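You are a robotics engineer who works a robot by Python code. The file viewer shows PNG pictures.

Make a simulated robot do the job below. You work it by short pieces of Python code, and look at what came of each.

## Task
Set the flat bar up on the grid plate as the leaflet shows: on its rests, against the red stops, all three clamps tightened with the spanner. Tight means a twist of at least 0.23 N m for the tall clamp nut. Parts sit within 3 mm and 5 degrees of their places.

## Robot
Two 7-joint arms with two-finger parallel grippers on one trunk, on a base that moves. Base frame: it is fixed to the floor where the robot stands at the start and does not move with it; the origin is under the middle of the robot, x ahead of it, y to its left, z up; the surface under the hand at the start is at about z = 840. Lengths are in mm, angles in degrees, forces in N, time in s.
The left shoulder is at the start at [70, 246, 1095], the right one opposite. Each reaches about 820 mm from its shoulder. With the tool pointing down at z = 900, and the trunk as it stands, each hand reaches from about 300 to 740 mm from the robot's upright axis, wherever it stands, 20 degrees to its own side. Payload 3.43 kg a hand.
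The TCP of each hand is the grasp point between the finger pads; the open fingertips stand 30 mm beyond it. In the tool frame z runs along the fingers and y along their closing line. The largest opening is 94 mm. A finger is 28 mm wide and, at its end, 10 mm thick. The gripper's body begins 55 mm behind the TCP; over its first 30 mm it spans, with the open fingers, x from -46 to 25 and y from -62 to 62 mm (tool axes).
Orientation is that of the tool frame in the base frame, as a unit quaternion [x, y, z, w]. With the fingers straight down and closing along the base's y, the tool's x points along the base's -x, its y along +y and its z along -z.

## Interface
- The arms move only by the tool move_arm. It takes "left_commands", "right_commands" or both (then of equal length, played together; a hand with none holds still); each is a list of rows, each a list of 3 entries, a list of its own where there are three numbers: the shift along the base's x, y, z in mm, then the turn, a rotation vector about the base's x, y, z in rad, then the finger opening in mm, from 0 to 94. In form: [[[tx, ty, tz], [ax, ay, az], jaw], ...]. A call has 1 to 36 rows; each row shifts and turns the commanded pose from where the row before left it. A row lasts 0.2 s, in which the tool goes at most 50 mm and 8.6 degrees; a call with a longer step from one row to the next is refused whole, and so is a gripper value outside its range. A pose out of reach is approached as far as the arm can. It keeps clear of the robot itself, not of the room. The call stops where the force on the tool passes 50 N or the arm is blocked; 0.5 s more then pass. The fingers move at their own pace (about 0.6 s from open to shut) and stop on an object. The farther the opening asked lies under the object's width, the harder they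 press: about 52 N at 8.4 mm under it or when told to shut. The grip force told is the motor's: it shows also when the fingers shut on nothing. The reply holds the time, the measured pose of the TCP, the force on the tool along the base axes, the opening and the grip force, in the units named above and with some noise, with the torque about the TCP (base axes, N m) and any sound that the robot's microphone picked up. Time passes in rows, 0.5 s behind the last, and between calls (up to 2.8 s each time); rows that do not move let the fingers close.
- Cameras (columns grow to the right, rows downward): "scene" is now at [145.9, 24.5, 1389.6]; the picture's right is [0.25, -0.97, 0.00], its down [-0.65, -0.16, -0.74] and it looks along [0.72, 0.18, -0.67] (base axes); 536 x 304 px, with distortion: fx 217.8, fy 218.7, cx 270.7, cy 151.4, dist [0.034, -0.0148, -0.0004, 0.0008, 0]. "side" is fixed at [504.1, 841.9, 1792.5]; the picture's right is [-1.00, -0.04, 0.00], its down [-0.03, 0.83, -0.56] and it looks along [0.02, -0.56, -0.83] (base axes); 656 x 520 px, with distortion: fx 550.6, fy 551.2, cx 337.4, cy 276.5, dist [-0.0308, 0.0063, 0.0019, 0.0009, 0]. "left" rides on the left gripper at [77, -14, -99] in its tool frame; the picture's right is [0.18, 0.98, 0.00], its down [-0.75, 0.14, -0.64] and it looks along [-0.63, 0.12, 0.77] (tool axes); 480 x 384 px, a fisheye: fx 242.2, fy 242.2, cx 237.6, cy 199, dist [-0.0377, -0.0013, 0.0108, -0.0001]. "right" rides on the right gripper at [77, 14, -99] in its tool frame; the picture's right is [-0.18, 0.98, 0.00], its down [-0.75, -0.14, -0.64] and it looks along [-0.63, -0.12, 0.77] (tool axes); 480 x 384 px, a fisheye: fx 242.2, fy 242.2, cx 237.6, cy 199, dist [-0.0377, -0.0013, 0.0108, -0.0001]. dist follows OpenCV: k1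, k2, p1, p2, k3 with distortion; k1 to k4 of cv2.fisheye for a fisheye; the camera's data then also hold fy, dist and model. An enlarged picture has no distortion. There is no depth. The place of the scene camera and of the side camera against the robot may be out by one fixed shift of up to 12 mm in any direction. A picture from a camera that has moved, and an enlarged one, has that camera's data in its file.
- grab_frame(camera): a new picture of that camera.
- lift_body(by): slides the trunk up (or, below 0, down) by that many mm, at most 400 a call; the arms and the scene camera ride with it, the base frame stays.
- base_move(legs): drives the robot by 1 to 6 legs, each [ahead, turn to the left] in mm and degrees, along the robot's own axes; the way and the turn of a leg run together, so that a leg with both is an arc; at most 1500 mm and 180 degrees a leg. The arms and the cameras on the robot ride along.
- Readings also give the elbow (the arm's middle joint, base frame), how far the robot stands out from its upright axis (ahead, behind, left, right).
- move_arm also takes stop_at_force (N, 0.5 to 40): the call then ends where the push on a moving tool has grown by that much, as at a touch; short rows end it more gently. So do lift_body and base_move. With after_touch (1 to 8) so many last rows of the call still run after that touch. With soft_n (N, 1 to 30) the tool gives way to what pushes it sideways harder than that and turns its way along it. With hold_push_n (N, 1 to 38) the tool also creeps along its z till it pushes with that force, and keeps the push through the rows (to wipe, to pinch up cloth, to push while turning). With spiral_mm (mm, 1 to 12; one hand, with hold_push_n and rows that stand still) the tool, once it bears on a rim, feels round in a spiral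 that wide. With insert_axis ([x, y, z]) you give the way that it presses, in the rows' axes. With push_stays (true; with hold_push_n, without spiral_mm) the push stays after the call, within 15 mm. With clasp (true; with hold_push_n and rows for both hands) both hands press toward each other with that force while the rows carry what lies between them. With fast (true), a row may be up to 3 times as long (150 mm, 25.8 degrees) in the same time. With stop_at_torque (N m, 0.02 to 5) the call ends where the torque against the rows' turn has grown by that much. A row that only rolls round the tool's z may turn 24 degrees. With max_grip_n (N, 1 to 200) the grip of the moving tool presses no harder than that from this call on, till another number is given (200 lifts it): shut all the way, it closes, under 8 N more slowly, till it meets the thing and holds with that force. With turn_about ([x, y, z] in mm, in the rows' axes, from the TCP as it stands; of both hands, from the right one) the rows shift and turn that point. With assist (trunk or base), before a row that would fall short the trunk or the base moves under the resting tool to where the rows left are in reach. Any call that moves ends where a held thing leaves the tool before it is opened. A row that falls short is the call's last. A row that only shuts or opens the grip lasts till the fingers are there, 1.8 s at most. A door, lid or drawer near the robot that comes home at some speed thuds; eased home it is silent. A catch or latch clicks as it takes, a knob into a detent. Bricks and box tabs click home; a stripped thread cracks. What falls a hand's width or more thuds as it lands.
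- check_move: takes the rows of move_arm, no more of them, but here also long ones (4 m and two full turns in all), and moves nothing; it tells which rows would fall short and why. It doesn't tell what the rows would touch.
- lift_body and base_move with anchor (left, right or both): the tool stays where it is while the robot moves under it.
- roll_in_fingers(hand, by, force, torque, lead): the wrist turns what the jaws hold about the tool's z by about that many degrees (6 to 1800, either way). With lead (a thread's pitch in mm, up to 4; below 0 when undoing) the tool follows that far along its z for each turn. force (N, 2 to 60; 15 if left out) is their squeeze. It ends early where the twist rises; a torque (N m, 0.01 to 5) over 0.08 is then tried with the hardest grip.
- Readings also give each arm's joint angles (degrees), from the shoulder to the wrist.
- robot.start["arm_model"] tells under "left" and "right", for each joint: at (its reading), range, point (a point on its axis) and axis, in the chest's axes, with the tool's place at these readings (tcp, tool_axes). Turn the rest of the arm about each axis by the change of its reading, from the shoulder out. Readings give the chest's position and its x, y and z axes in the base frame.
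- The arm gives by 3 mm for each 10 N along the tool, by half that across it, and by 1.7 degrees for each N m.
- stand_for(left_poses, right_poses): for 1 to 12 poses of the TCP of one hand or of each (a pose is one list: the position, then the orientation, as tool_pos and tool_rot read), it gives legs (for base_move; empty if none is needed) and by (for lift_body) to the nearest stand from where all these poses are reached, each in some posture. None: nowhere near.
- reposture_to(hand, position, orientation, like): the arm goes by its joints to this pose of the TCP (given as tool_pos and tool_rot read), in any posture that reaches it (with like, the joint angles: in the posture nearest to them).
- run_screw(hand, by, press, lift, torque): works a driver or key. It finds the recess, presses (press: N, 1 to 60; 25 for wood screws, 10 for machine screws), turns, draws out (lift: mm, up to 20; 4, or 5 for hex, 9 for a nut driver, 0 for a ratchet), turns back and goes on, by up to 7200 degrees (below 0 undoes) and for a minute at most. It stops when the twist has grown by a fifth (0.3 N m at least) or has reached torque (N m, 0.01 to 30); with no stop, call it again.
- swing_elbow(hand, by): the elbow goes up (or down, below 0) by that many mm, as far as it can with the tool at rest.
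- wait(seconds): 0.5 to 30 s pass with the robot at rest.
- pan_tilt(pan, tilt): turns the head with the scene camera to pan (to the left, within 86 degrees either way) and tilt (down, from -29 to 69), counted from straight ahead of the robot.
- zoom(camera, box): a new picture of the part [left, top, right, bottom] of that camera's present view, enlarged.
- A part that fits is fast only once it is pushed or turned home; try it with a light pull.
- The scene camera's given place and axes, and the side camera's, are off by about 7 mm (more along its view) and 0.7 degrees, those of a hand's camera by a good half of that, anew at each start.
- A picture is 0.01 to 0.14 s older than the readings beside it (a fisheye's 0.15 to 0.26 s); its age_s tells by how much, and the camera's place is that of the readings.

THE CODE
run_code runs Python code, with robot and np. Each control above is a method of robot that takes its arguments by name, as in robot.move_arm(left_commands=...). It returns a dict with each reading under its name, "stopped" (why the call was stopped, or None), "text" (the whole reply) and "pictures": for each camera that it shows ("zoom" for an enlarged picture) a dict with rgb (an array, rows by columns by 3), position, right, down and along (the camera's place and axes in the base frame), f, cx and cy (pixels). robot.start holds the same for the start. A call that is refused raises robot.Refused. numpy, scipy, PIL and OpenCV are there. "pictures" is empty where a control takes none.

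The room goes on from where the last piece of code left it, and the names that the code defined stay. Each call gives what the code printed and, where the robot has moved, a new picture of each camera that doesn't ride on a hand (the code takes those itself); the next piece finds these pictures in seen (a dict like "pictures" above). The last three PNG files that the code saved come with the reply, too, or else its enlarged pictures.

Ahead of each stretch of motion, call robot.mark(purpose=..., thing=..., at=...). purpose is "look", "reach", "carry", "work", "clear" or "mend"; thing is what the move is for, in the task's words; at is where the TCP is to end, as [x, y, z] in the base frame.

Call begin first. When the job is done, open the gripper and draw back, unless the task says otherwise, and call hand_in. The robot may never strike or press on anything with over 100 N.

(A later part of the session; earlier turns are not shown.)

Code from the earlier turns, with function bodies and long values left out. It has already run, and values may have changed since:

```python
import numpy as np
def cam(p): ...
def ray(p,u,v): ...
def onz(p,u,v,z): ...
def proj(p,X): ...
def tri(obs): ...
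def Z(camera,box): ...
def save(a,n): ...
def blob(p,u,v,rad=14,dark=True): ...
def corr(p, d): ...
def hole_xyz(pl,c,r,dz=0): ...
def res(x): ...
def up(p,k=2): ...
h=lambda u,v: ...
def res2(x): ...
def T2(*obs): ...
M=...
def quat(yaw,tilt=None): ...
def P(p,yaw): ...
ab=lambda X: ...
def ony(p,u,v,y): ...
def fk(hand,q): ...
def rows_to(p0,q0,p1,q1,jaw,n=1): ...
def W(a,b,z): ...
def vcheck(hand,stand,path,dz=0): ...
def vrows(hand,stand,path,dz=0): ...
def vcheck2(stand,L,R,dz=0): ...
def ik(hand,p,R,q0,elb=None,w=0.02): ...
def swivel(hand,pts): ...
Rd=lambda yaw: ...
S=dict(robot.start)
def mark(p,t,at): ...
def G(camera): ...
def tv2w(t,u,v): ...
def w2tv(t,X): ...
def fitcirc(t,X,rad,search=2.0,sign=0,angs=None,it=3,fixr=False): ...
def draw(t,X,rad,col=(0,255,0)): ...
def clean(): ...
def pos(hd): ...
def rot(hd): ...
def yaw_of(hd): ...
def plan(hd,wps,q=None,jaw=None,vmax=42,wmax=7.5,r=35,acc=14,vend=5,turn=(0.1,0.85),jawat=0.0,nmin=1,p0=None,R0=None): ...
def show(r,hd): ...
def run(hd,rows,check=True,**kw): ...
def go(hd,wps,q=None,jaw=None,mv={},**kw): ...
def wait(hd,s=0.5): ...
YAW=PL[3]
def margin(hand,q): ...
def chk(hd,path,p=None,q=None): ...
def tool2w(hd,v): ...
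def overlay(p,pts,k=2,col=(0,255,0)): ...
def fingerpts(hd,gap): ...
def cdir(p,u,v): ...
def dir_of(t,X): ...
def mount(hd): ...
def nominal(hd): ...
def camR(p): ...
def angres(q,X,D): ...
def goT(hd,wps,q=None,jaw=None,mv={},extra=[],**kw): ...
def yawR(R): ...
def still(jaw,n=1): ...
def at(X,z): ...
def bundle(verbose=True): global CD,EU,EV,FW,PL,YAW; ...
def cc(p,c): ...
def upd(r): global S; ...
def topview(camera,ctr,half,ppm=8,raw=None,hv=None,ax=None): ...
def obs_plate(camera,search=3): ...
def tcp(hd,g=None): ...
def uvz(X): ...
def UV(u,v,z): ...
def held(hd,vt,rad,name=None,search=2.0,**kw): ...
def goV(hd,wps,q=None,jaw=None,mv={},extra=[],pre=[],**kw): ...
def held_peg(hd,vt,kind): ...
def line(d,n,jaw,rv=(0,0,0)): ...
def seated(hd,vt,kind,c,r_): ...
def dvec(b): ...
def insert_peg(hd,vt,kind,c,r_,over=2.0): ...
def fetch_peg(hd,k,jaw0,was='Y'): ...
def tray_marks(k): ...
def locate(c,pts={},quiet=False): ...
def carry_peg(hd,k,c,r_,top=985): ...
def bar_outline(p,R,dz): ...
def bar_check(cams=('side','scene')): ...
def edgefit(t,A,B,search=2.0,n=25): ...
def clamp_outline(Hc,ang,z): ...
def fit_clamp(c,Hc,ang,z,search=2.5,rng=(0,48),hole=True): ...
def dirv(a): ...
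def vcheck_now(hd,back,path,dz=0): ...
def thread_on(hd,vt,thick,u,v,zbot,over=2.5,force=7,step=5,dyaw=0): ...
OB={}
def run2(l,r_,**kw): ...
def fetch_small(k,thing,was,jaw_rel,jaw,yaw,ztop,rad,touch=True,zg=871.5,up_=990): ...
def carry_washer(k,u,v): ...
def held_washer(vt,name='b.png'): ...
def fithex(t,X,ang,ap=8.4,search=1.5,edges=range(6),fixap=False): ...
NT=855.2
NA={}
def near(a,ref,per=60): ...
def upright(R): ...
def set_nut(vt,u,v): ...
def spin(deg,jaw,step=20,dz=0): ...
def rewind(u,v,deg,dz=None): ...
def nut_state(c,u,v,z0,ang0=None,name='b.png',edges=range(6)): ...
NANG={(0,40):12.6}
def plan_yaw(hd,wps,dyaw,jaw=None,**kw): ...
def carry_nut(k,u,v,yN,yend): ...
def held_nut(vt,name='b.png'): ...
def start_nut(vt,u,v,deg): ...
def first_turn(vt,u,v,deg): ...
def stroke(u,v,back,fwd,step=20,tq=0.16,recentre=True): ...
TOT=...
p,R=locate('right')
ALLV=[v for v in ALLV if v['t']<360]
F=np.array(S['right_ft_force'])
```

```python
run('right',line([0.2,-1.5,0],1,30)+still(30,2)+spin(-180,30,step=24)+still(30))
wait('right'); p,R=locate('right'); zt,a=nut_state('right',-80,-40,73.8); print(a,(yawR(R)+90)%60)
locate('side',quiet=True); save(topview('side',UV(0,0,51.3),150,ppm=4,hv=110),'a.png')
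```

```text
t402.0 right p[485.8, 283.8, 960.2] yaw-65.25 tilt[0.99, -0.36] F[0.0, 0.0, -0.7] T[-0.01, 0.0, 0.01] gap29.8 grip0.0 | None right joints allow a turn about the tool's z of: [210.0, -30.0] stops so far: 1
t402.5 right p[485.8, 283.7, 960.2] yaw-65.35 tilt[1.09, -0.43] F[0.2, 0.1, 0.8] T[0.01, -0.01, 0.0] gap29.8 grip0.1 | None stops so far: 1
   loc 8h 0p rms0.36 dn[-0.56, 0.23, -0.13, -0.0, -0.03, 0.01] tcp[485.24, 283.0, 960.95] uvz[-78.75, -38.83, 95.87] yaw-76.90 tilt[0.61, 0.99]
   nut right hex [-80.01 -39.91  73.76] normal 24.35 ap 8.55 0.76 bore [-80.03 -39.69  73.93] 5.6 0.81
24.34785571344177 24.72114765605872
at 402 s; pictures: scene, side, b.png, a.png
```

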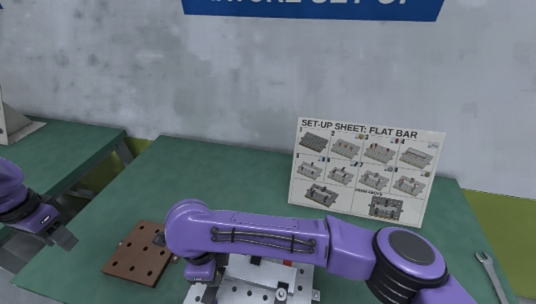

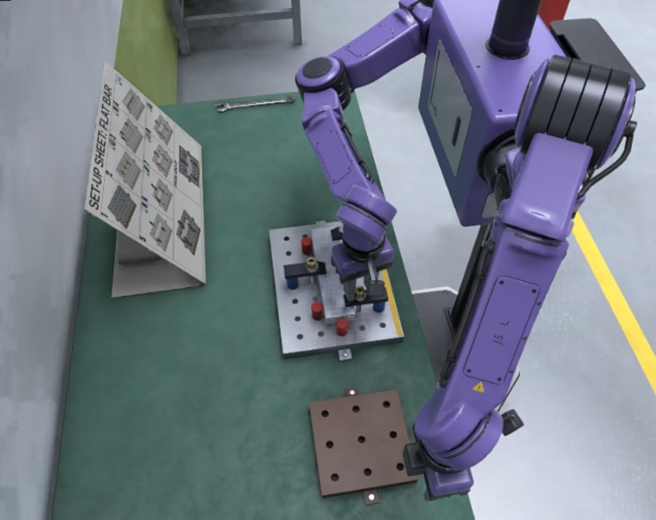

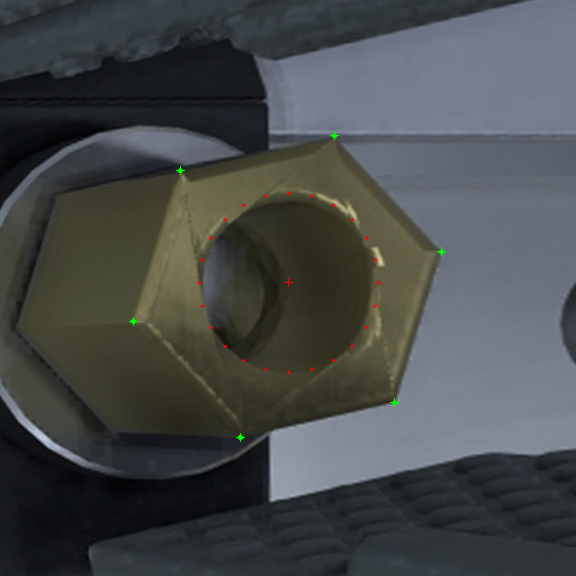

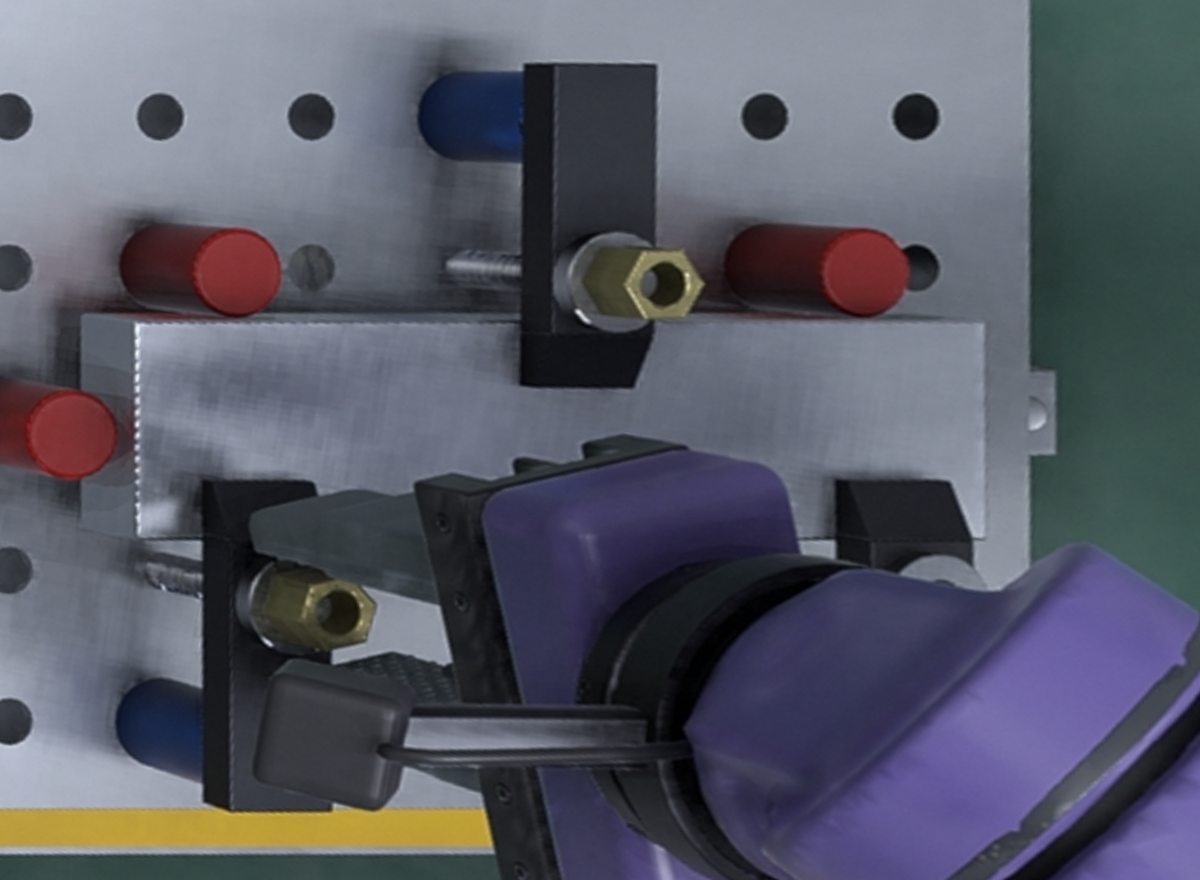

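```python
def regrip(u,v,z,a):
    p,R=tcp('right'); d=UV(u,v,z)-p
    return [[d.tolist(),(upright(R)+[0,0,np.radians(near(a-90,yawR(R))-yawR(R))]).tolist(),27.]]+still(27)+still(0)
mark('work','nut',UV(-80,-40,93))
r=run('right',regrip(-80,-40,94,a)+spin(100,0,step=17,dz=-0.42)+spin(80,0,step=5,dz=-0.33)+still(0,3),stop_at_torque=0.12)
wait('right'); p,R=locate('right'); zt,a=nut_state('right',-80,-40,73.2,yawR(R)+30,edges=(0,2,3,5)); save(Z('right',[205,125,275,195]),'a.png')
```

```text
t409.0 right p[484.1, 286.6, 957.2] yaw114.08 tilt[-0.03, -0.25] F[1.4, 3.1, 0.4] T[-0.01, 0.04, 0.03] gap16.0 grip52.3 | None right joints allow a turn about the tool's z of: [30.0, -210.0] stops so far: 1
t409.5 right p[484.1, 286.6, 957.2] yaw114.08 tilt[-0.03, -0.25] F[0.3, 3.3, 0.8] T[-0.01, 0.01, 0.02] gap16.0 grip52.2 | None stops so far: 1
   loc 7h 0p rms0.15 dn[-0.1, 0.41, -1.04, 0.05, 0.01, 0.01] tcp[483.54, 284.49, 957.85] uvz[-80.55, -40.2, 92.78] yaw102.39 tilt[0.23, -0.11]
   nut right hex [-80.   -39.94  73.43] normal 24.54 ap 8.21 0.75 bore [-80.   -40.08  73.23] 5.48 0.87
at 410 s; pictures: scene, side, b.png, a.png
```

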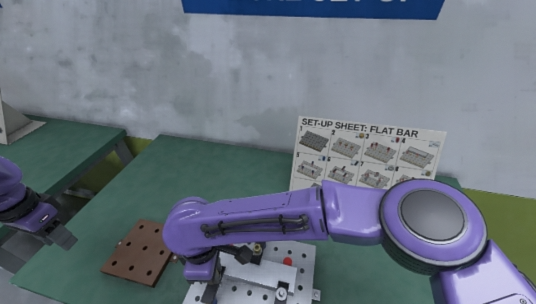

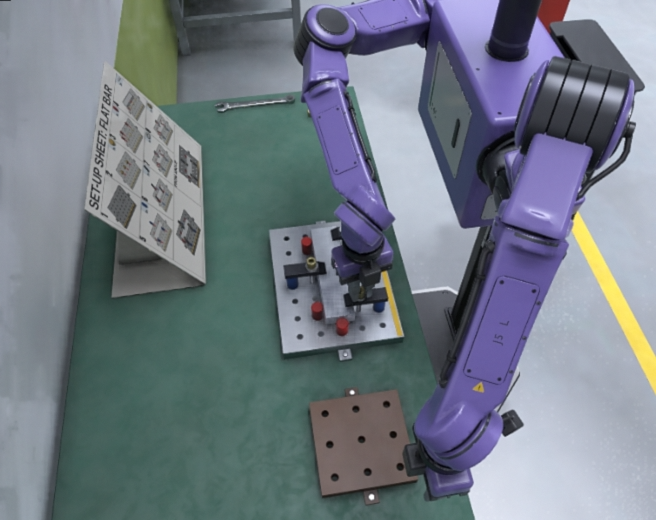

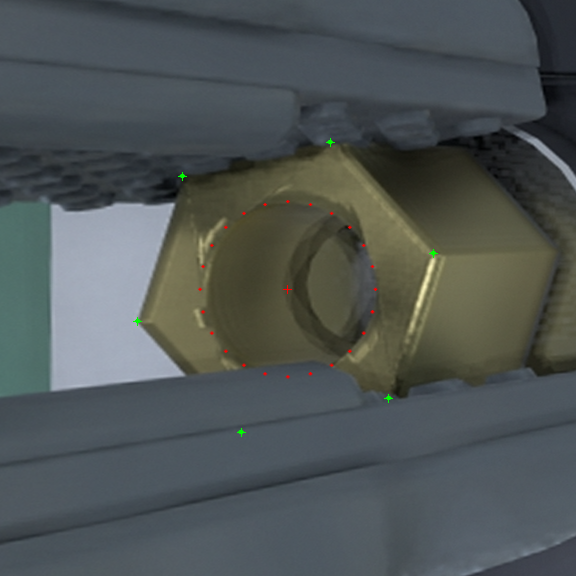

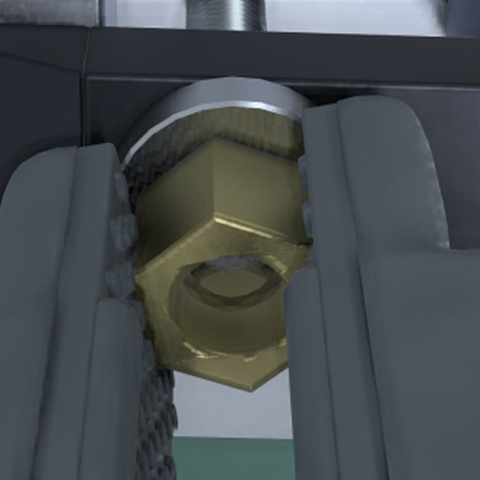

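```python
r=run('right',line([0.2,0.5,0],1,27)+still(27)+spin(-120,27,step=24)+still(27)+still(0)+still(0,1))
r=run('right',spin(116,0,step=4,dz=-0.45)+still(0,3),stop_at_torque=0.09)
wait('right'); p,R=locate('right'); zt,a=nut_state('right',-80,-40,73.0,yawR(R)+30,edges=(0,2,3,5)); save(Z('right',[205,125,275,195]),'a.png')
```

```text
t412.5 right p[484.5, 286.3, 957.2] yaw-125.49 tilt[0.1, -0.2] F[1.9, 0.6, 1.4] T[-0.01, -0.01, 0.02] gap16.0 grip51.5 | None right joints allow a turn about the tool's z of: [160.0, -90.0] stops so far: 1
t416.2 right p[485.0, 284.0, 957.1] yaw-163.79 tilt[0.03, -0.23] F[0.4, -0.4, 0.4] T[0.0, -0.02, -0.08] gap16.0 grip51.2 | stopped in row 11 (right hand): the torque grew by the amount asked; the commanded pose is now the measured one right joints allow a turn about the tool's z of: [110.0, -130.0] stops so far: 1 stopped in row 11 (right hand): the torque grew by the amount asked; the commanded pose is now the measured one
t416.7 right p[485.0, 284.0, 957.1] yaw-163.79 tilt[0.13, -0.1] F[0.6, -1.4, 0.1] T[-0.01, 0.03, -0.05] gap16.0 grip52.3 | None stops so far: 1
   loc 5h 0p rms0.14 dn[-0.14, 1.25, -0.61, -0.03, -0.01, 0.03] tcp[484.46, 284.11, 957.73] uvz[-79.99, -39.38, 92.65] yaw-175.35 tilt[0.15, 0.01]
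   nut right hex [-79.89 -40.01  73.37] normal 46.31 ap 8.22 0.83 bore [-80.   -40.    73.36] 5.6 0.81
at 417 s; pictures: scene, side, b.png, a.png
```

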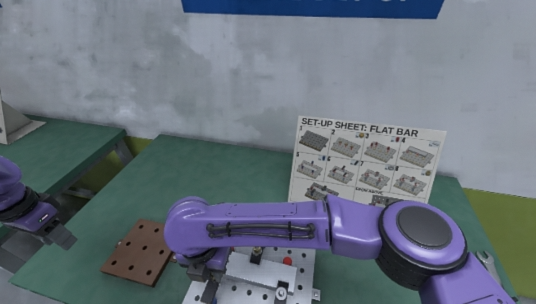

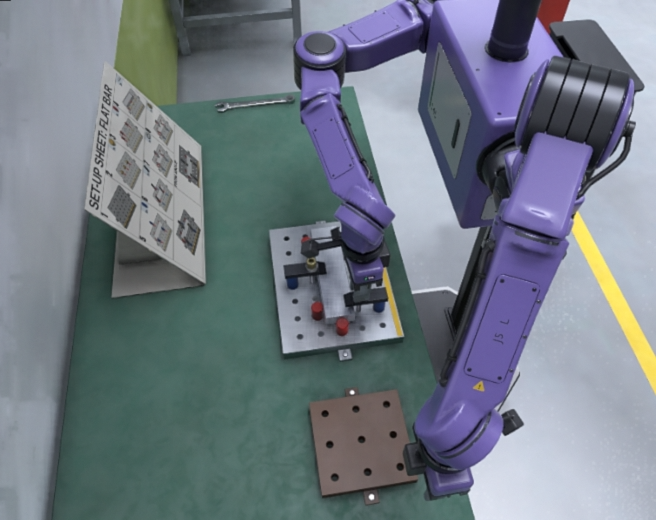

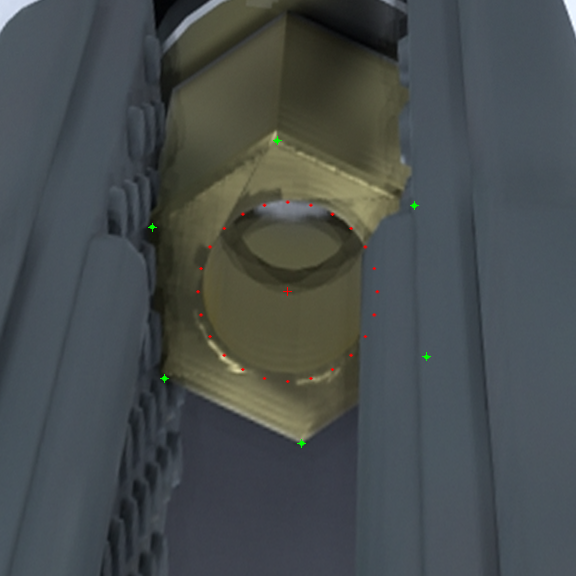

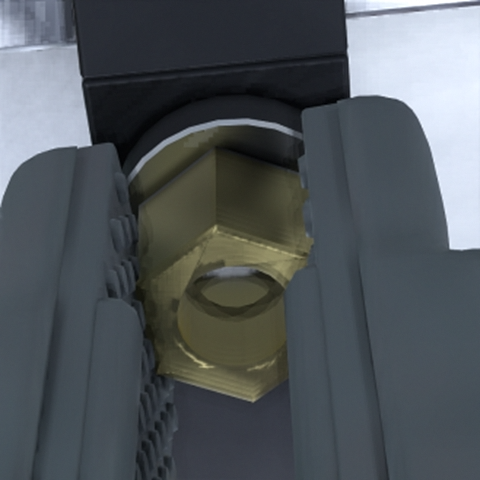

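```python
NANG[(-80,-40)]=46.3
p,R=tcp('right')
mark('clear','nut',UV(-80,-40,130)); run('right',still(30))
yN=near(NA['nutC']-90,45); print(yN)
g=at(OB['nutC'],876); mark('reach','nut',g)
rows=plan_yaw('right',[at(p,1005),at(g,965),g],yN-(yawR(R)%360),jaw=32,r=35,vend=4,acc=12,turn=(0.1,0.9)); print(len(rows))
run('right',rows); wait('right')
p,R=locate('right',pts={'n':(at(OB['nutC'],NT),5.3)}); print(g-p)
t=topview('right',at(OB['nutC'],NT),20,ppm=14); X,a,ap,fr=fithex(t,at(OB['nutC'],NT),NA['nutC']); print(X.round(2),a,ap,fr); save(t['ov'],'b.png')
```

```text
t417.3 right p[485.1, 284.4, 956.9] yaw-163.79 tilt[0.13, -0.1] F[0.3, -0.1, -0.3] T[0.0, -0.02, 0.01] gap30.0 grip0.0 | None right joints allow a turn about the tool's z of: [110.0, -130.0] stops so far: 1
45.59753539418418
26
t422.9 right p[619.7, -322.5, 878.5] yaw45.80 tilt[-0.26, 0.02] F[0.1, 0.7, -0.3] T[0.02, -0.01, 0.0] gap31.7 grip0.0 | None right joints allow a turn about the tool's z of: [150.0, -190.0] stops so far: 1
t423.4 right p[619.7, -322.5, 878.6] yaw45.80 tilt[-0.11, -0.04] F[-0.3, -0.5, -0.4] T[-0.01, 0.02, 0.0] gap31.7 grip0.1 | None stops so far: 1
   loc 1h 1p rms0.08 dn[-0.76, 0.26, 0.76, 0.0, -0.06, 0.0] tcp[619.49, -322.29, 878.7] uvz[541.18, -29.21, 13.62] yaw34.22 tilt[-0.13, -0.2]
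[ 2.4903934  -1.0352369  -2.69508414]
[ 621.93 -323.38  855.2 ] -44.41581574247196 8.488183361283859 0.8333333333333334
at 423 s; pictures: scene, side, b.png
```

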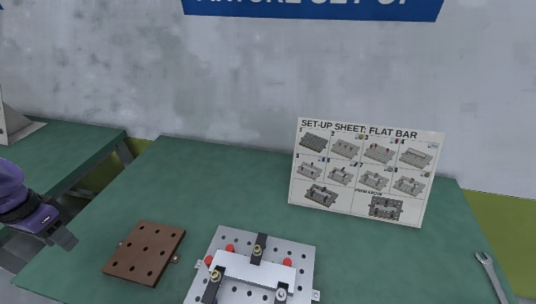

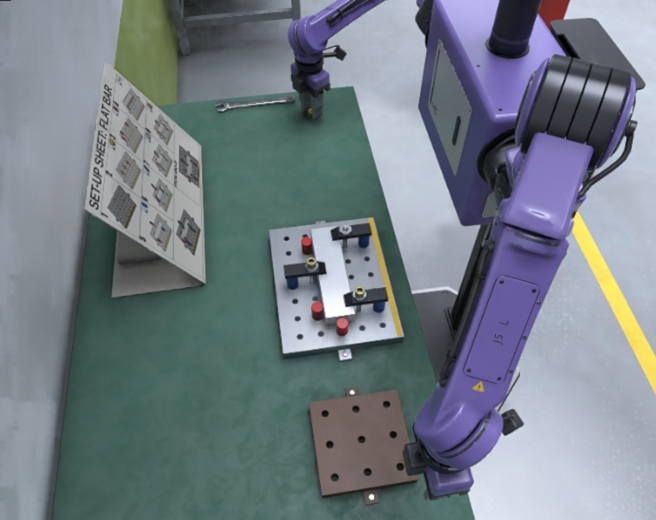

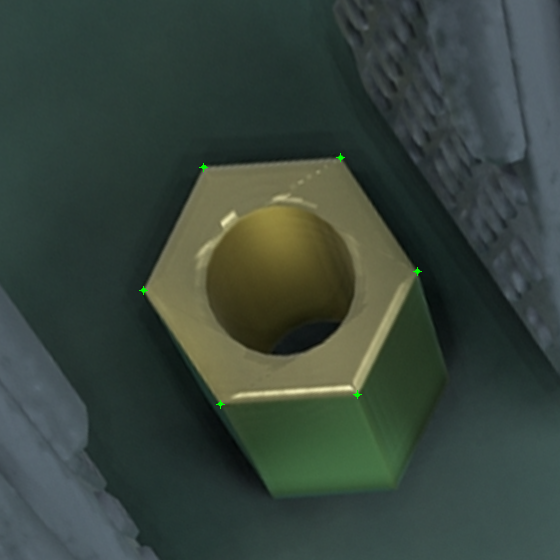

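```python
def chest_ik(X,yaw,sw,q0):
    Rc=np.array(S['chest axes']).T; pc=np.array(S['chest position'])
    return ik('right',Rc.T@(X-pc),Rc.T@Rd(yaw),np.array(q0,float),elb=sw)
for sw in (20,35,50,70,90):
    q,e=chest_ik(UV(80,-40,95),150,sw,[110,0,60,100,-45,-70,0]); print(sw,q.round(),round(e,1))
vt=carry_nut('nutC',80,-40,yN,YAW+235); save(G('right'),'a.png'); print(S['right_joint angles'])
```

```text
20 [143. -13.  49. 117. -27. -40. -50.] 0.0
35 [132.  -4.  54. 117. -43. -50. -34.] 0.0
50 [121.   3.  60. 117. -53. -63. -23.] 0.0
70 [104.  10.  71. 117. -61. -82. -12.] 0.0
90 [  86.   14.   84.  117.  -64. -103.   -4.] 0.0
t424.0 right p[622.4, -322.0, 875.4] yaw45.39 tilt[-0.36, -0.03] F[-0.1, 0.5, 5.2] T[-0.01, 0.06, -0.01] gap16.1 grip52.2 | None right joints allow a turn about the tool's z of: [150.0, -190.0] stops so far: 1
   loc 0h 1p rms0.16 dn[-0.47, -0.25, 0.63, 0.01, -0.01, -0.0] tcp[622.52, -322.83, 875.93] uvz[542.32, -26.35, 10.86] yaw33.57 tilt[0.01, -0.25]
   vt [ 6.500e-01 -1.000e-02  2.074e+01]
30
t430.6 right p[516.8, 125.9, 968.6] yaw-113.26 tilt[-0.35, -0.09] F[-0.9, -0.8, -1.1] T[-0.03, -0.01, 0.0] gap16.1 grip52.2 | None right joints allow a turn about the tool's z of: [280.0, -80.0] stops so far: 1
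t431.1 right p[517.0, 125.6, 968.5] yaw-113.26 tilt[-0.35, -0.09] F[0.5, 0.7, -0.1] T[0.0, -0.01, -0.03] gap16.1 grip51.8 | None stops so far: 1
   loc 7h 0p rms0.20 dn[-0.05, -0.46, 1.04, 0.01, 0.01, -0.02] tcp[516.67, 125.52, 970.15] uvz[81.83, -39.76, 105.07] yaw-124.88 tilt[0.08, -0.27]
   nut hex [ 0.29 -0.08 20.74] ang 0.18 ap 8.24 0.86 bore [ 0.46 -0.31 20.74] 5.56 0.91
   nut at [ 81.45 -39.8   84.33]
[95.6, 13.8, 78.7, 117.1, -61.1, -94.2, -104.6]
at 431 s; pictures: scene, side, b.png, a.png
```

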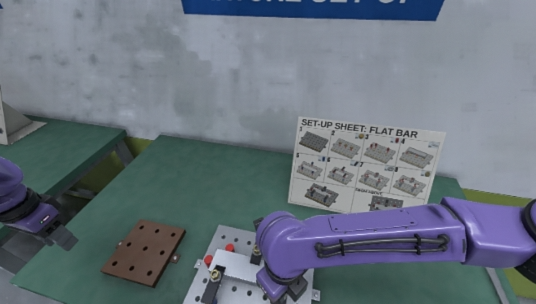

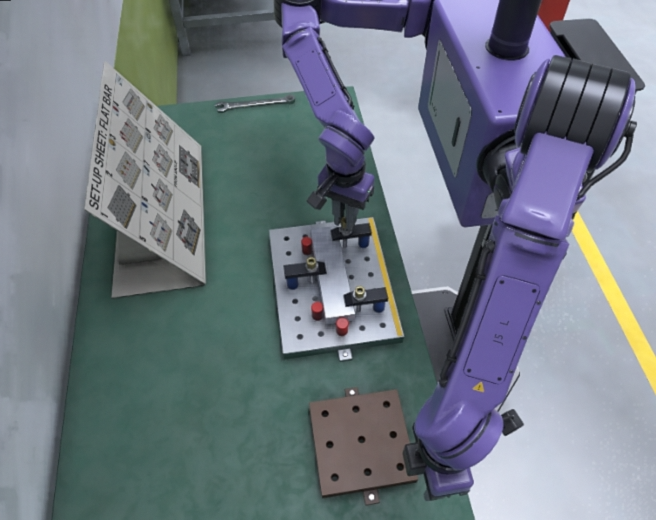

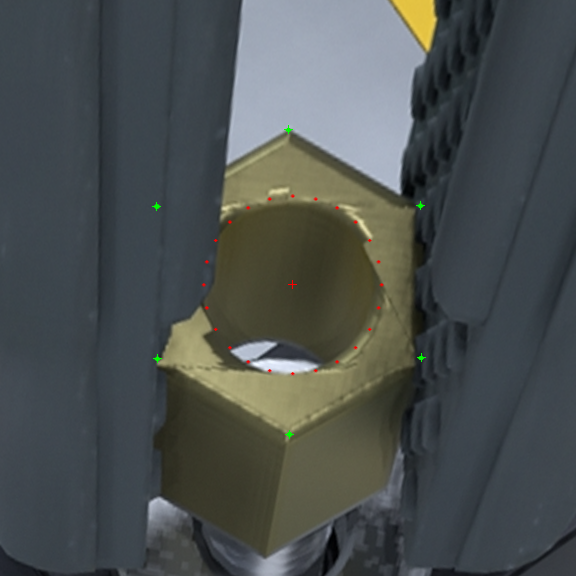

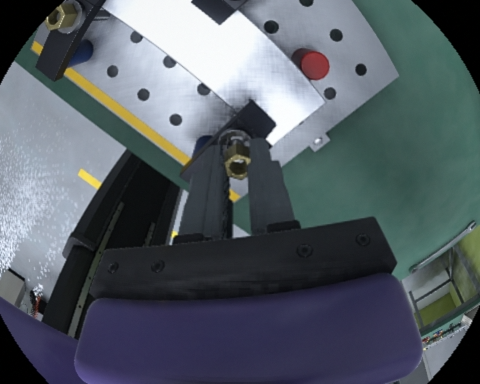

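```python
vt=np.array([0.5,-0.1,20.74])
b0=set_nut(vt,80,-40)
p,R=tcp('right'); zt,a=nut_state('right',80,-40,79,yawR(R)+30,edges=(0,2,3,5))
```

```text
corr -1.37 -0.44 bottom 69.3
t432.9 right p[516.4, 128.4, 964.3] yaw-113.26 tilt[0.1, 0.06] F[-0.6, 0.3, 0.3] T[0.04, 0.03, 0.02] gap16.1 grip51.7 | stopped in row 7 (right hand): the force on the tool changed by as much as was asked; the commanded pose now lies on the row's line, as far along as the tool got right joints allow a turn about the tool's z of: [280.0, -80.0] stops so far: 1 stopped in row 7 (right hand): the force on the tool changed by as much as was asked; the commanded pose now lies on the row's line, as far along as the tool got
t433.4 right p[516.4, 128.4, 964.3] yaw-113.26 tilt[0.1, 0.06] F[-0.1, -0.8, 1.1] T[0.0, 0.01, 0.04] gap16.1 grip52.3 | None stops so far: 1
   loc 7h 0p rms0.26 dn[0.02, 0.36, 0.08, -0.01, 0.04, -0.07] tcp[515.97, 127.08, 965.49] uvz[80.17, -40.13, 100.41] yaw-124.89 tilt[0.0, 0.19]
   nut bottom at [ 79.7  -39.81  64.67]
   nut right hex [ 79.99 -40.02  79.33] normal 36.77 ap 8.25 0.86 bore [ 79.84 -40.16  79.12] 5.58 0.84
at 433 s; pictures: scene, side, b.png
```

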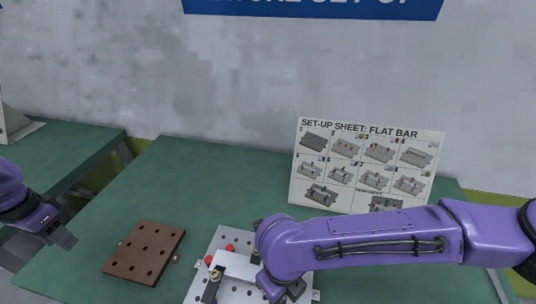

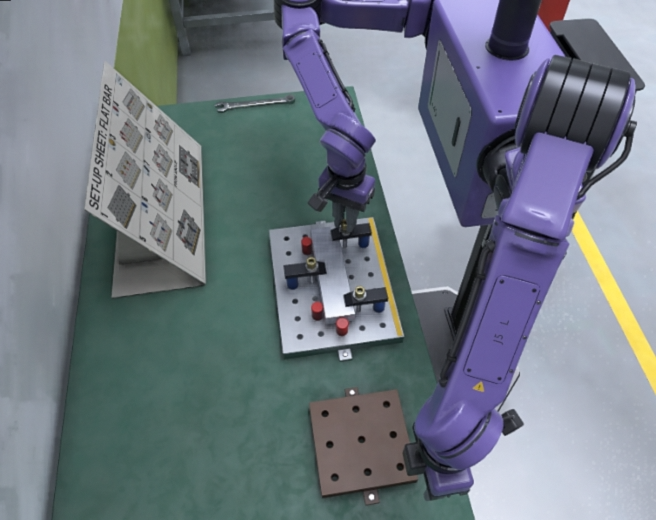

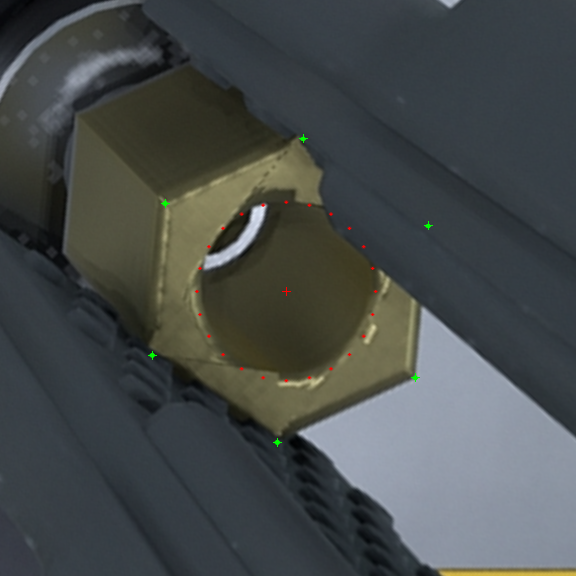

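```python
p,R=tcp('right'); z0=uvz(p)[2]; mark('work','nut',UV(80,-40,94))
r=run('right',still(0,2)+spin(200,0),hold_push_n=4,stop_at_torque=0.15,turn_about=R.apply([0.3,-0.1,0]).tolist())
assert not r['stopped']
F=np.array(S['right_ft_force'])
r=run('right',line(F*[0.2,0.3,0.3]+[0,0,1.3],2,0)+still(0,3))
p,R=locate('right'); print('sank',z0-uvz(p)[2])
assert S['right_ft_force'][2]<-2
run('right',line([0,0,-1.3],1,27)+still(27)+spin(-240,27,step=24)+still(27))
wait('right'); p,R=locate('right'); zt,a=nut_state('right',80,-40,78.2,yawR(R)+30)
```

```text
t436.4 right p[517.2, 128.5, 963.9] yaw46.52 tilt[-0.11, -0.05] F[-1.2, 0.0, 3.6] T[-0.03, 0.01, 0.03] gap16.1 grip51.7 | None right joints allow a turn about the tool's z of: [30.0, -270.0] stops so far: 1
t437.4 right p[517.2, 128.5, 963.9] yaw46.77 tilt[-0.21, -0.09] F[0.6, -2.5, -2.1] T[0.0, -0.04, -0.03] gap16.1 grip51.5 | None right joints allow a turn about the tool's z of: [30.0, -270.0] stops so far: 1
   loc 11h 0p rms0.13 dn[-1.1, 0.48, -0.09, 0.0, -0.09, -0.0] tcp[516.22, 127.53, 964.47] uvz[79.78, -39.79, 99.39] yaw35.03 tilt[0.06, -0.14]
sank 1.0230507993217088
t440.4 right p[516.9, 128.9, 963.3] yaw-73.17 tilt[-0.07, -0.09] F[0.6, -0.7, 0.5] T[0.02, -0.03, 0.05] gap26.9 grip0.0 | None right joints allow a turn about the tool's z of: [280.0, -30.0] stops so far: 1
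t440.9 right p[516.8, 128.9, 963.4] yaw-73.33 tilt[0.12, -0.23] F[0.8, -0.1, -1.3] T[-0.04, 0.0, -0.01] gap26.9 grip0.1 | None stops so far: 1
   loc 7h 0p rms0.10 dn[0.65, 0.4, 0.7, -0.02, -0.01, 0.05] tcp[516.7, 128.62, 964.06] uvz[78.81, -39.1, 98.99] yaw-84.87 tilt[0.24, -0.05]
   nut right hex [ 80.01 -39.91  78.57] normal 16.98 ap 8.29 0.8 bore [ 80.02 -39.71  78.41] 5.54 0.92
at 441 s; pictures: scene, side, b.png
```

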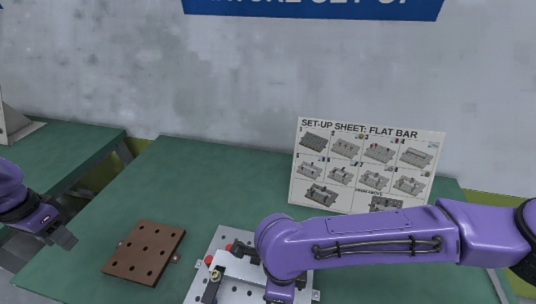

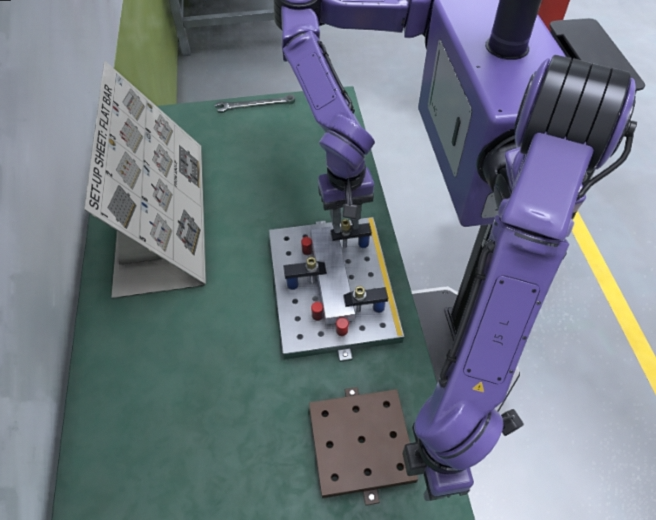

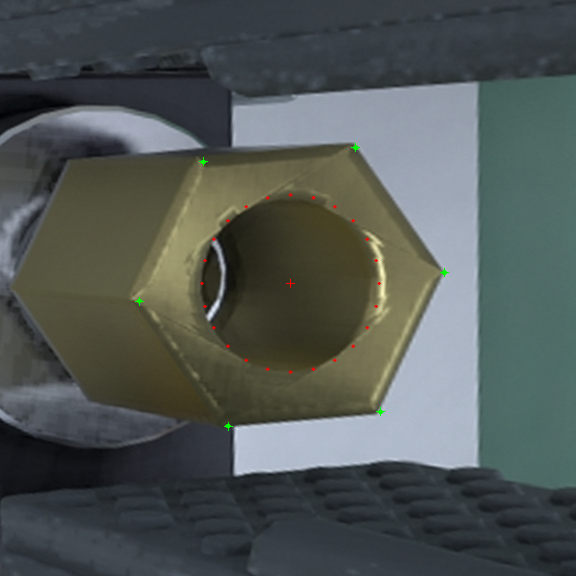

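```python
mark('work','nut',UV(80,-40,94)); TOT=200
p,R=tcp('right'); d=(UV(80,-40,98.8)-p)*[0.8,0.8,1]
for i in range(4):
    pre=[[d.tolist(),(upright(R)*0.5).tolist(),27.]]+still(27) if i==0 else still(27)+spin(-240,27,step=24)+still(27)
    r=run('right',pre+still(0)+spin(240,0,step=20,dz=-1.0)+still(0,1),stop_at_torque=0.16)
    if r['stopped'] or np.linalg.norm(S['right_ft_force'])>9: break
    TOT+=240
print(TOT)
wait('right'); p,R=locate('right'); zt,a=nut_state('right',80,-40,79.1-TOT/240,yawR(R)+30,edges=(0,2,3,5))
```

```text
t444.9 right p[516.2, 126.6, 962.4] yaw46.56 tilt[0.0, 0.0] F[3.5, 1.2, 3.0] T[-0.04, 0.01, 0.01] gap15.9 grip51.9 | None right joints allow a turn about the tool's z of: [30.0, -270.0] stops so far: 1
t451.8 right p[516.7, 127.7, 960.5] yaw46.67 tilt[-0.06, -0.15] F[1.0, -2.6, 1.6] T[-0.11, -0.11, 0.04] gap15.9 grip51.2 | None right joints allow a turn about the tool's z of: [40.0, -270.0] stops so far: 1
t458.2 right p[516.3, 126.8, 959.4] yaw46.41 tilt[-0.11, -0.05] F[0.9, -1.0, 3.8] T[-0.01, 0.0, 0.03] gap15.9 grip51.9 | None right joints allow a turn about the tool's z of: [40.0, -270.0] stops so far: 1
t464.7 right p[516.2, 127.5, 959.1] yaw46.52 tilt[-0.11, -0.05] F[2.2, 0.1, 3.1] T[0.01, 0.02, 0.04] gap15.9 grip51.7 | None right joints allow a turn about the tool's z of: [40.0, -270.0] stops so far: 1
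1160
t465.2 right p[516.2, 127.5, 959.1] yaw46.52 tilt[-0.11, -0.05] F[2.3, 0.2, 3.5] T[0.01, 0.03, -0.01] gap15.9 grip52.1 | None stops so far: 1
   loc 11h 0p rms0.14 dn[-1.06, 0.79, 0.9, 0.01, -0.04, 0.02] tcp[515.78, 127.16, 959.92] uvz[80.05, -40.3, 94.84] yaw34.87 tilt[0.08, -0.12]
   nut right hex [ 80.23 -39.89  74.11] normal 17.28 ap 8.36 0.69 bore [ 79.98 -40.01  73.98] 5.34 0.79
at 465 s; pictures: scene, side, b.png
```

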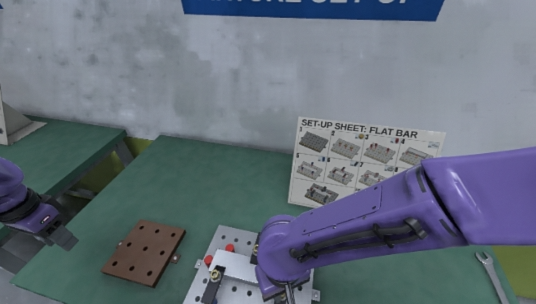

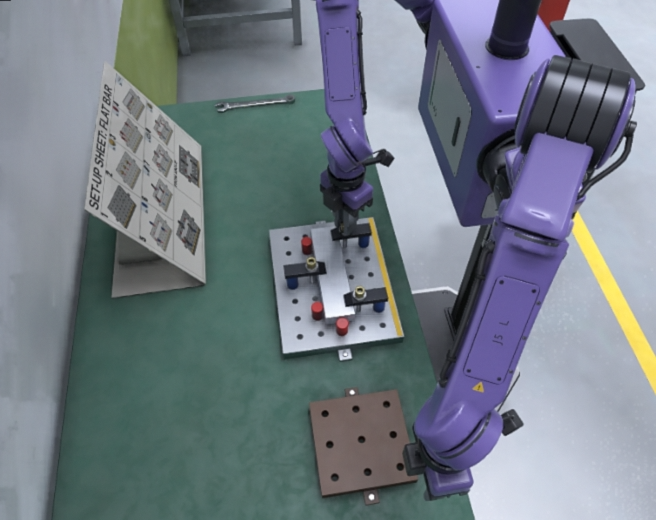

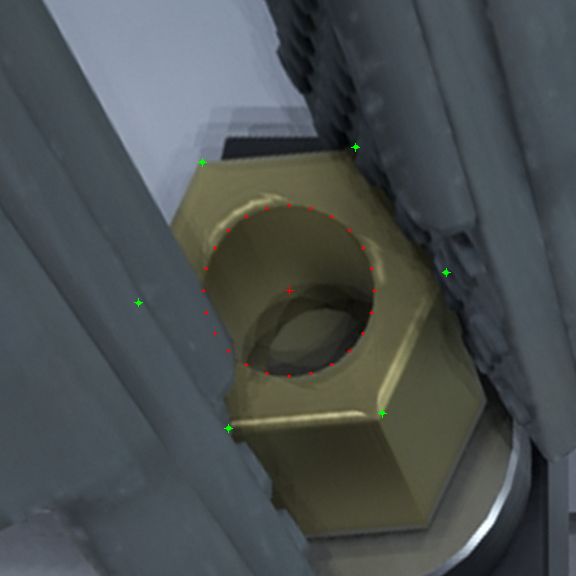

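```python
r=run('right',line([0.3,0,0.6],1,27)+still(27)+spin(-240,27,step=24)+still(27)+still(0)+spin(200,0,step=20,dz=-0.83),stop_at_torque=0.15)
if not r['stopped']: r=run('right',spin(76,0,step=4,dz=-0.3)+still(0,3),stop_at_torque=0.08)
wait('right'); p,R=locate('right'); zt,a=nut_state('right',80,-40,73.1,yawR(R)+30,edges=(0,2,3,5))
# the spanner, from the fixed cameras
for k in('ring','jaw1','jaw2'): print(k,T2(*M[k]))
locate('side',quiet=True)
RG=T2(*M['ring'])[0]; JW=(T2(*M['jaw1'])[0]+T2(*M['jaw2'])[0])/2
sd_=JW-RG; sd_[2]=0; sd_/=np.linalg.norm(sd_)
t1=topview('side',at(RG+92*sd_,847),118,ppm=8,hv=26,ax=(sd_,np.cross([0,0,1],sd_))); save(t1,'a.png')
```

```text
t471.4 right p[517.2, 127.5, 956.5] yaw86.51 tilt[0.0, 0.0] F[-2.3, 2.2, 4.0] T[0.0, -0.03, 0.01] gap15.9 grip52.1 | None right joints allow a turn about the tool's z of: [90.0, -230.0] stops so far: 1
t476.2 right p[517.3, 127.5, 956.3] yaw21.56 tilt[-0.11, -0.02] F[3.6, 0.5, 0.3] T[0.02, -0.03, -0.07] gap15.9 grip52.7 | stopped in row 17 (right hand): the torque grew by the amount asked; the commanded pose is now the measured one right joints allow a turn about the tool's z of: [20.0, -300.0] stops so far: 1 stopped in row 17 (right hand): the torque grew by the amount asked; the commanded pose is now the measured one
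t476.8 right p[517.3, 127.5, 956.3] yaw21.56 tilt[-0.11, -0.02] F[1.3, 3.8, 0.3] T[-0.01, 0.01, 0.01] gap15.9 grip52.2 | None stops so far: 1
   loc 9h 0p rms0.17 dn[-0.68, 0.02, -0.58, 0.04, 0.06, -0.06] tcp[515.88, 127.37, 958.39] uvz[79.87, -40.16, 93.31] yaw9.95 tilt[0.05, 0.02]
   nut right hex [ 79.9  -40.    73.23] normal 51.44 ap 8.32 0.67 bore [ 79.96 -40.    72.92] 5.35 0.91
ring (array([ 682.09131001, -379.49896343,  850.79312611]), [0.1, 0.1])
jaw1 (array([ 879.46834879, -344.37200075,  846.45348012]), [0.3, 0.3])
jaw2 (array([ 870.40677113, -326.03456561,  846.77559149]), [0.4, 0.4])
at 477 s; pictures: scene, side, b.png, a.png
```

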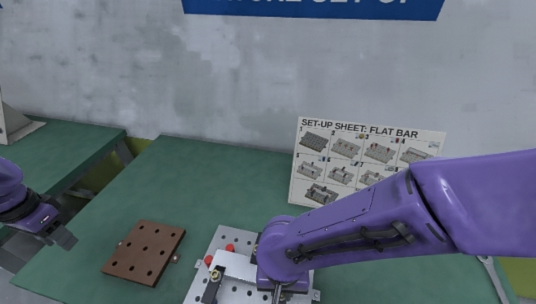

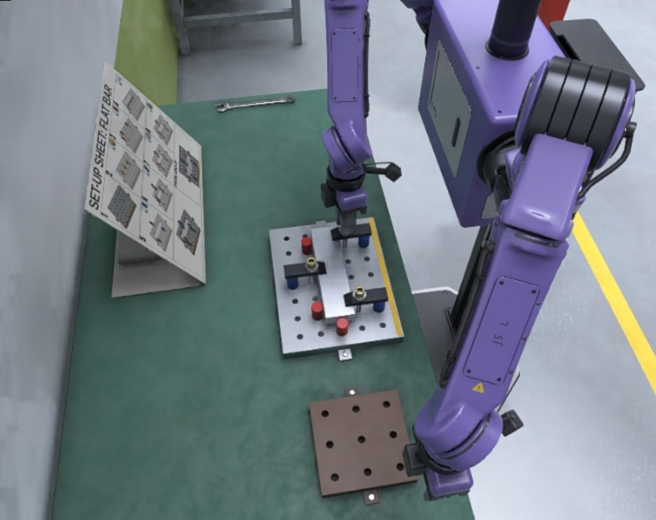

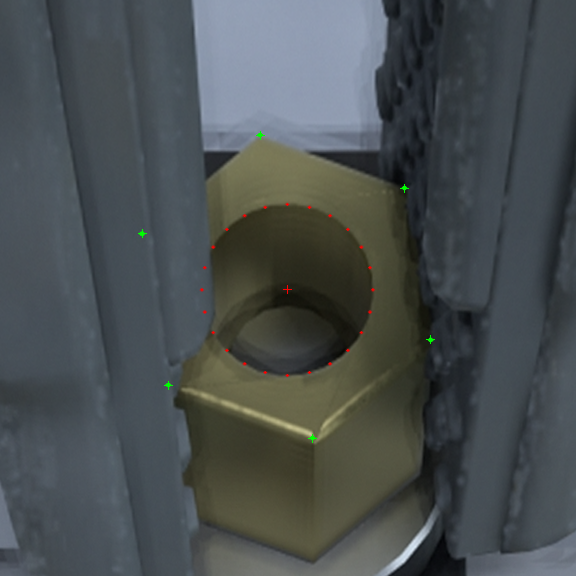

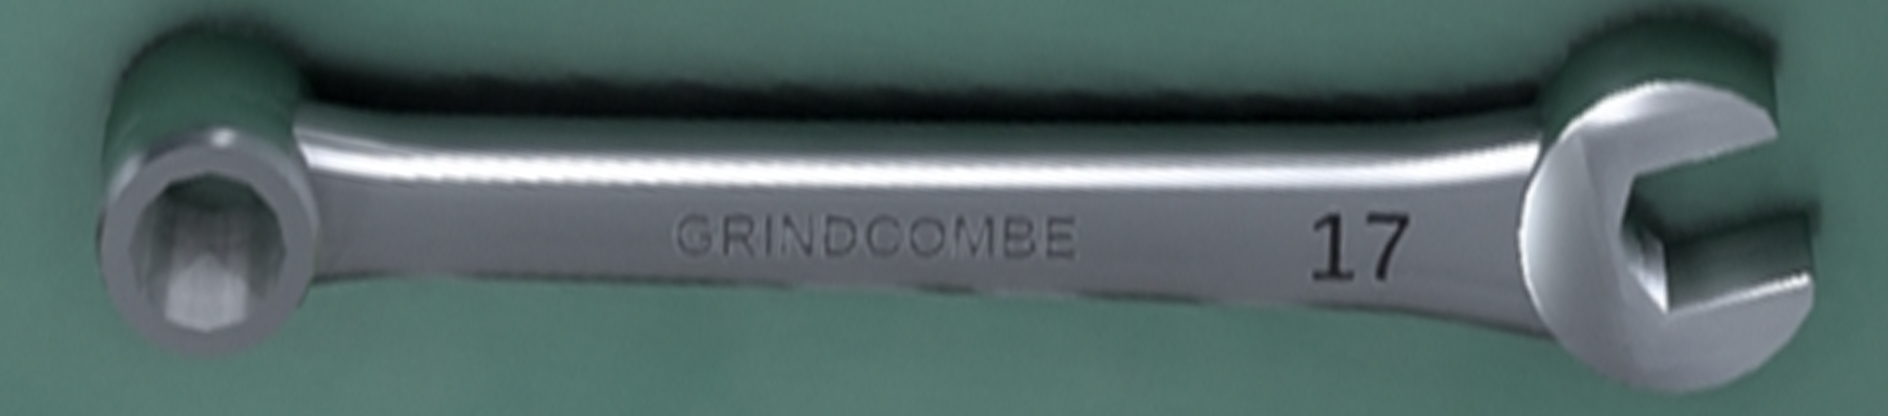

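```python
NANG[(80,-40)]=51.5
JC=tv2w(t1,1688,234); ax_=JC-RG; ax_[2]=0; ax_/=np.linalg.norm(ax_); aS=np.degrees(np.arctan2(ax_[1],ax_[0])); print(JC,aS,np.linalg.norm((JC-RG)[:2]))
GS=at(JC-68*ax_,871)
p,R=tcp('right')
mark('clear','nut',UV(80,-40,130)); run('right',still(30))
mark('reach','spanner',GS)
rows=plan_yaw('right',[at(p,1000),at(GS,975),at(GS,925)],aS+180-yawR(R),jaw=36,r=35,vend=4,acc=12,turn=(0.08,0.93)); print(len(rows))
run('right',rows); wait('right'); p,R=locate('right')
t2=topview('right',at(JC-45*ax_,847),68,ppm=12,hv=26,ax=(ax_,np.cross([0,0,1],ax_))); save(draw(t2,JC,9.8),'a.png'); save(G('right'),'b.png')
```

```text
[ 863.1985188 -341.2984335  847.       ] 11.910678739368008 185.09214343807244
t477.4 right p[514.7, 127.4, 957.6] yaw21.56 tilt[-0.11, -0.02] F[-0.4, 0.5, 0.3] T[-0.02, -0.02, 0.02] gap30.1 grip0.0 | None right joints allow a turn about the tool's z of: [20.0, -300.0] stops so far: 1
28
t483.3 right p[798.7, -355.7, 927.1] yaw-168.07 tilt[0.02, -0.23] F[0.4, -0.5, 0.3] T[0.02, -0.01, 0.0] gap36.0 grip0.2 | None right joints allow a turn about the tool's z of: [360.0, -20.0] stops so far: 1
t483.8 right p[798.6, -355.6, 927.1] yaw-168.18 tilt[0.02, -0.23] F[0.1, -0.5, -1.0] T[0.01, -0.05, 0.03] gap36.0 grip0.0 | None stops so far: 1
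   loc 1h 0p rms0.04 dn[0.11, -0.02, 0.14, 0.01, 0.03, 0.0] tcp[798.58, -355.63, 927.02] uvz[609.89, 139.49, 61.94] yaw-179.76 tilt[0.23, 0.0]
at 484 s; pictures: scene, side, a.png, b.png
```

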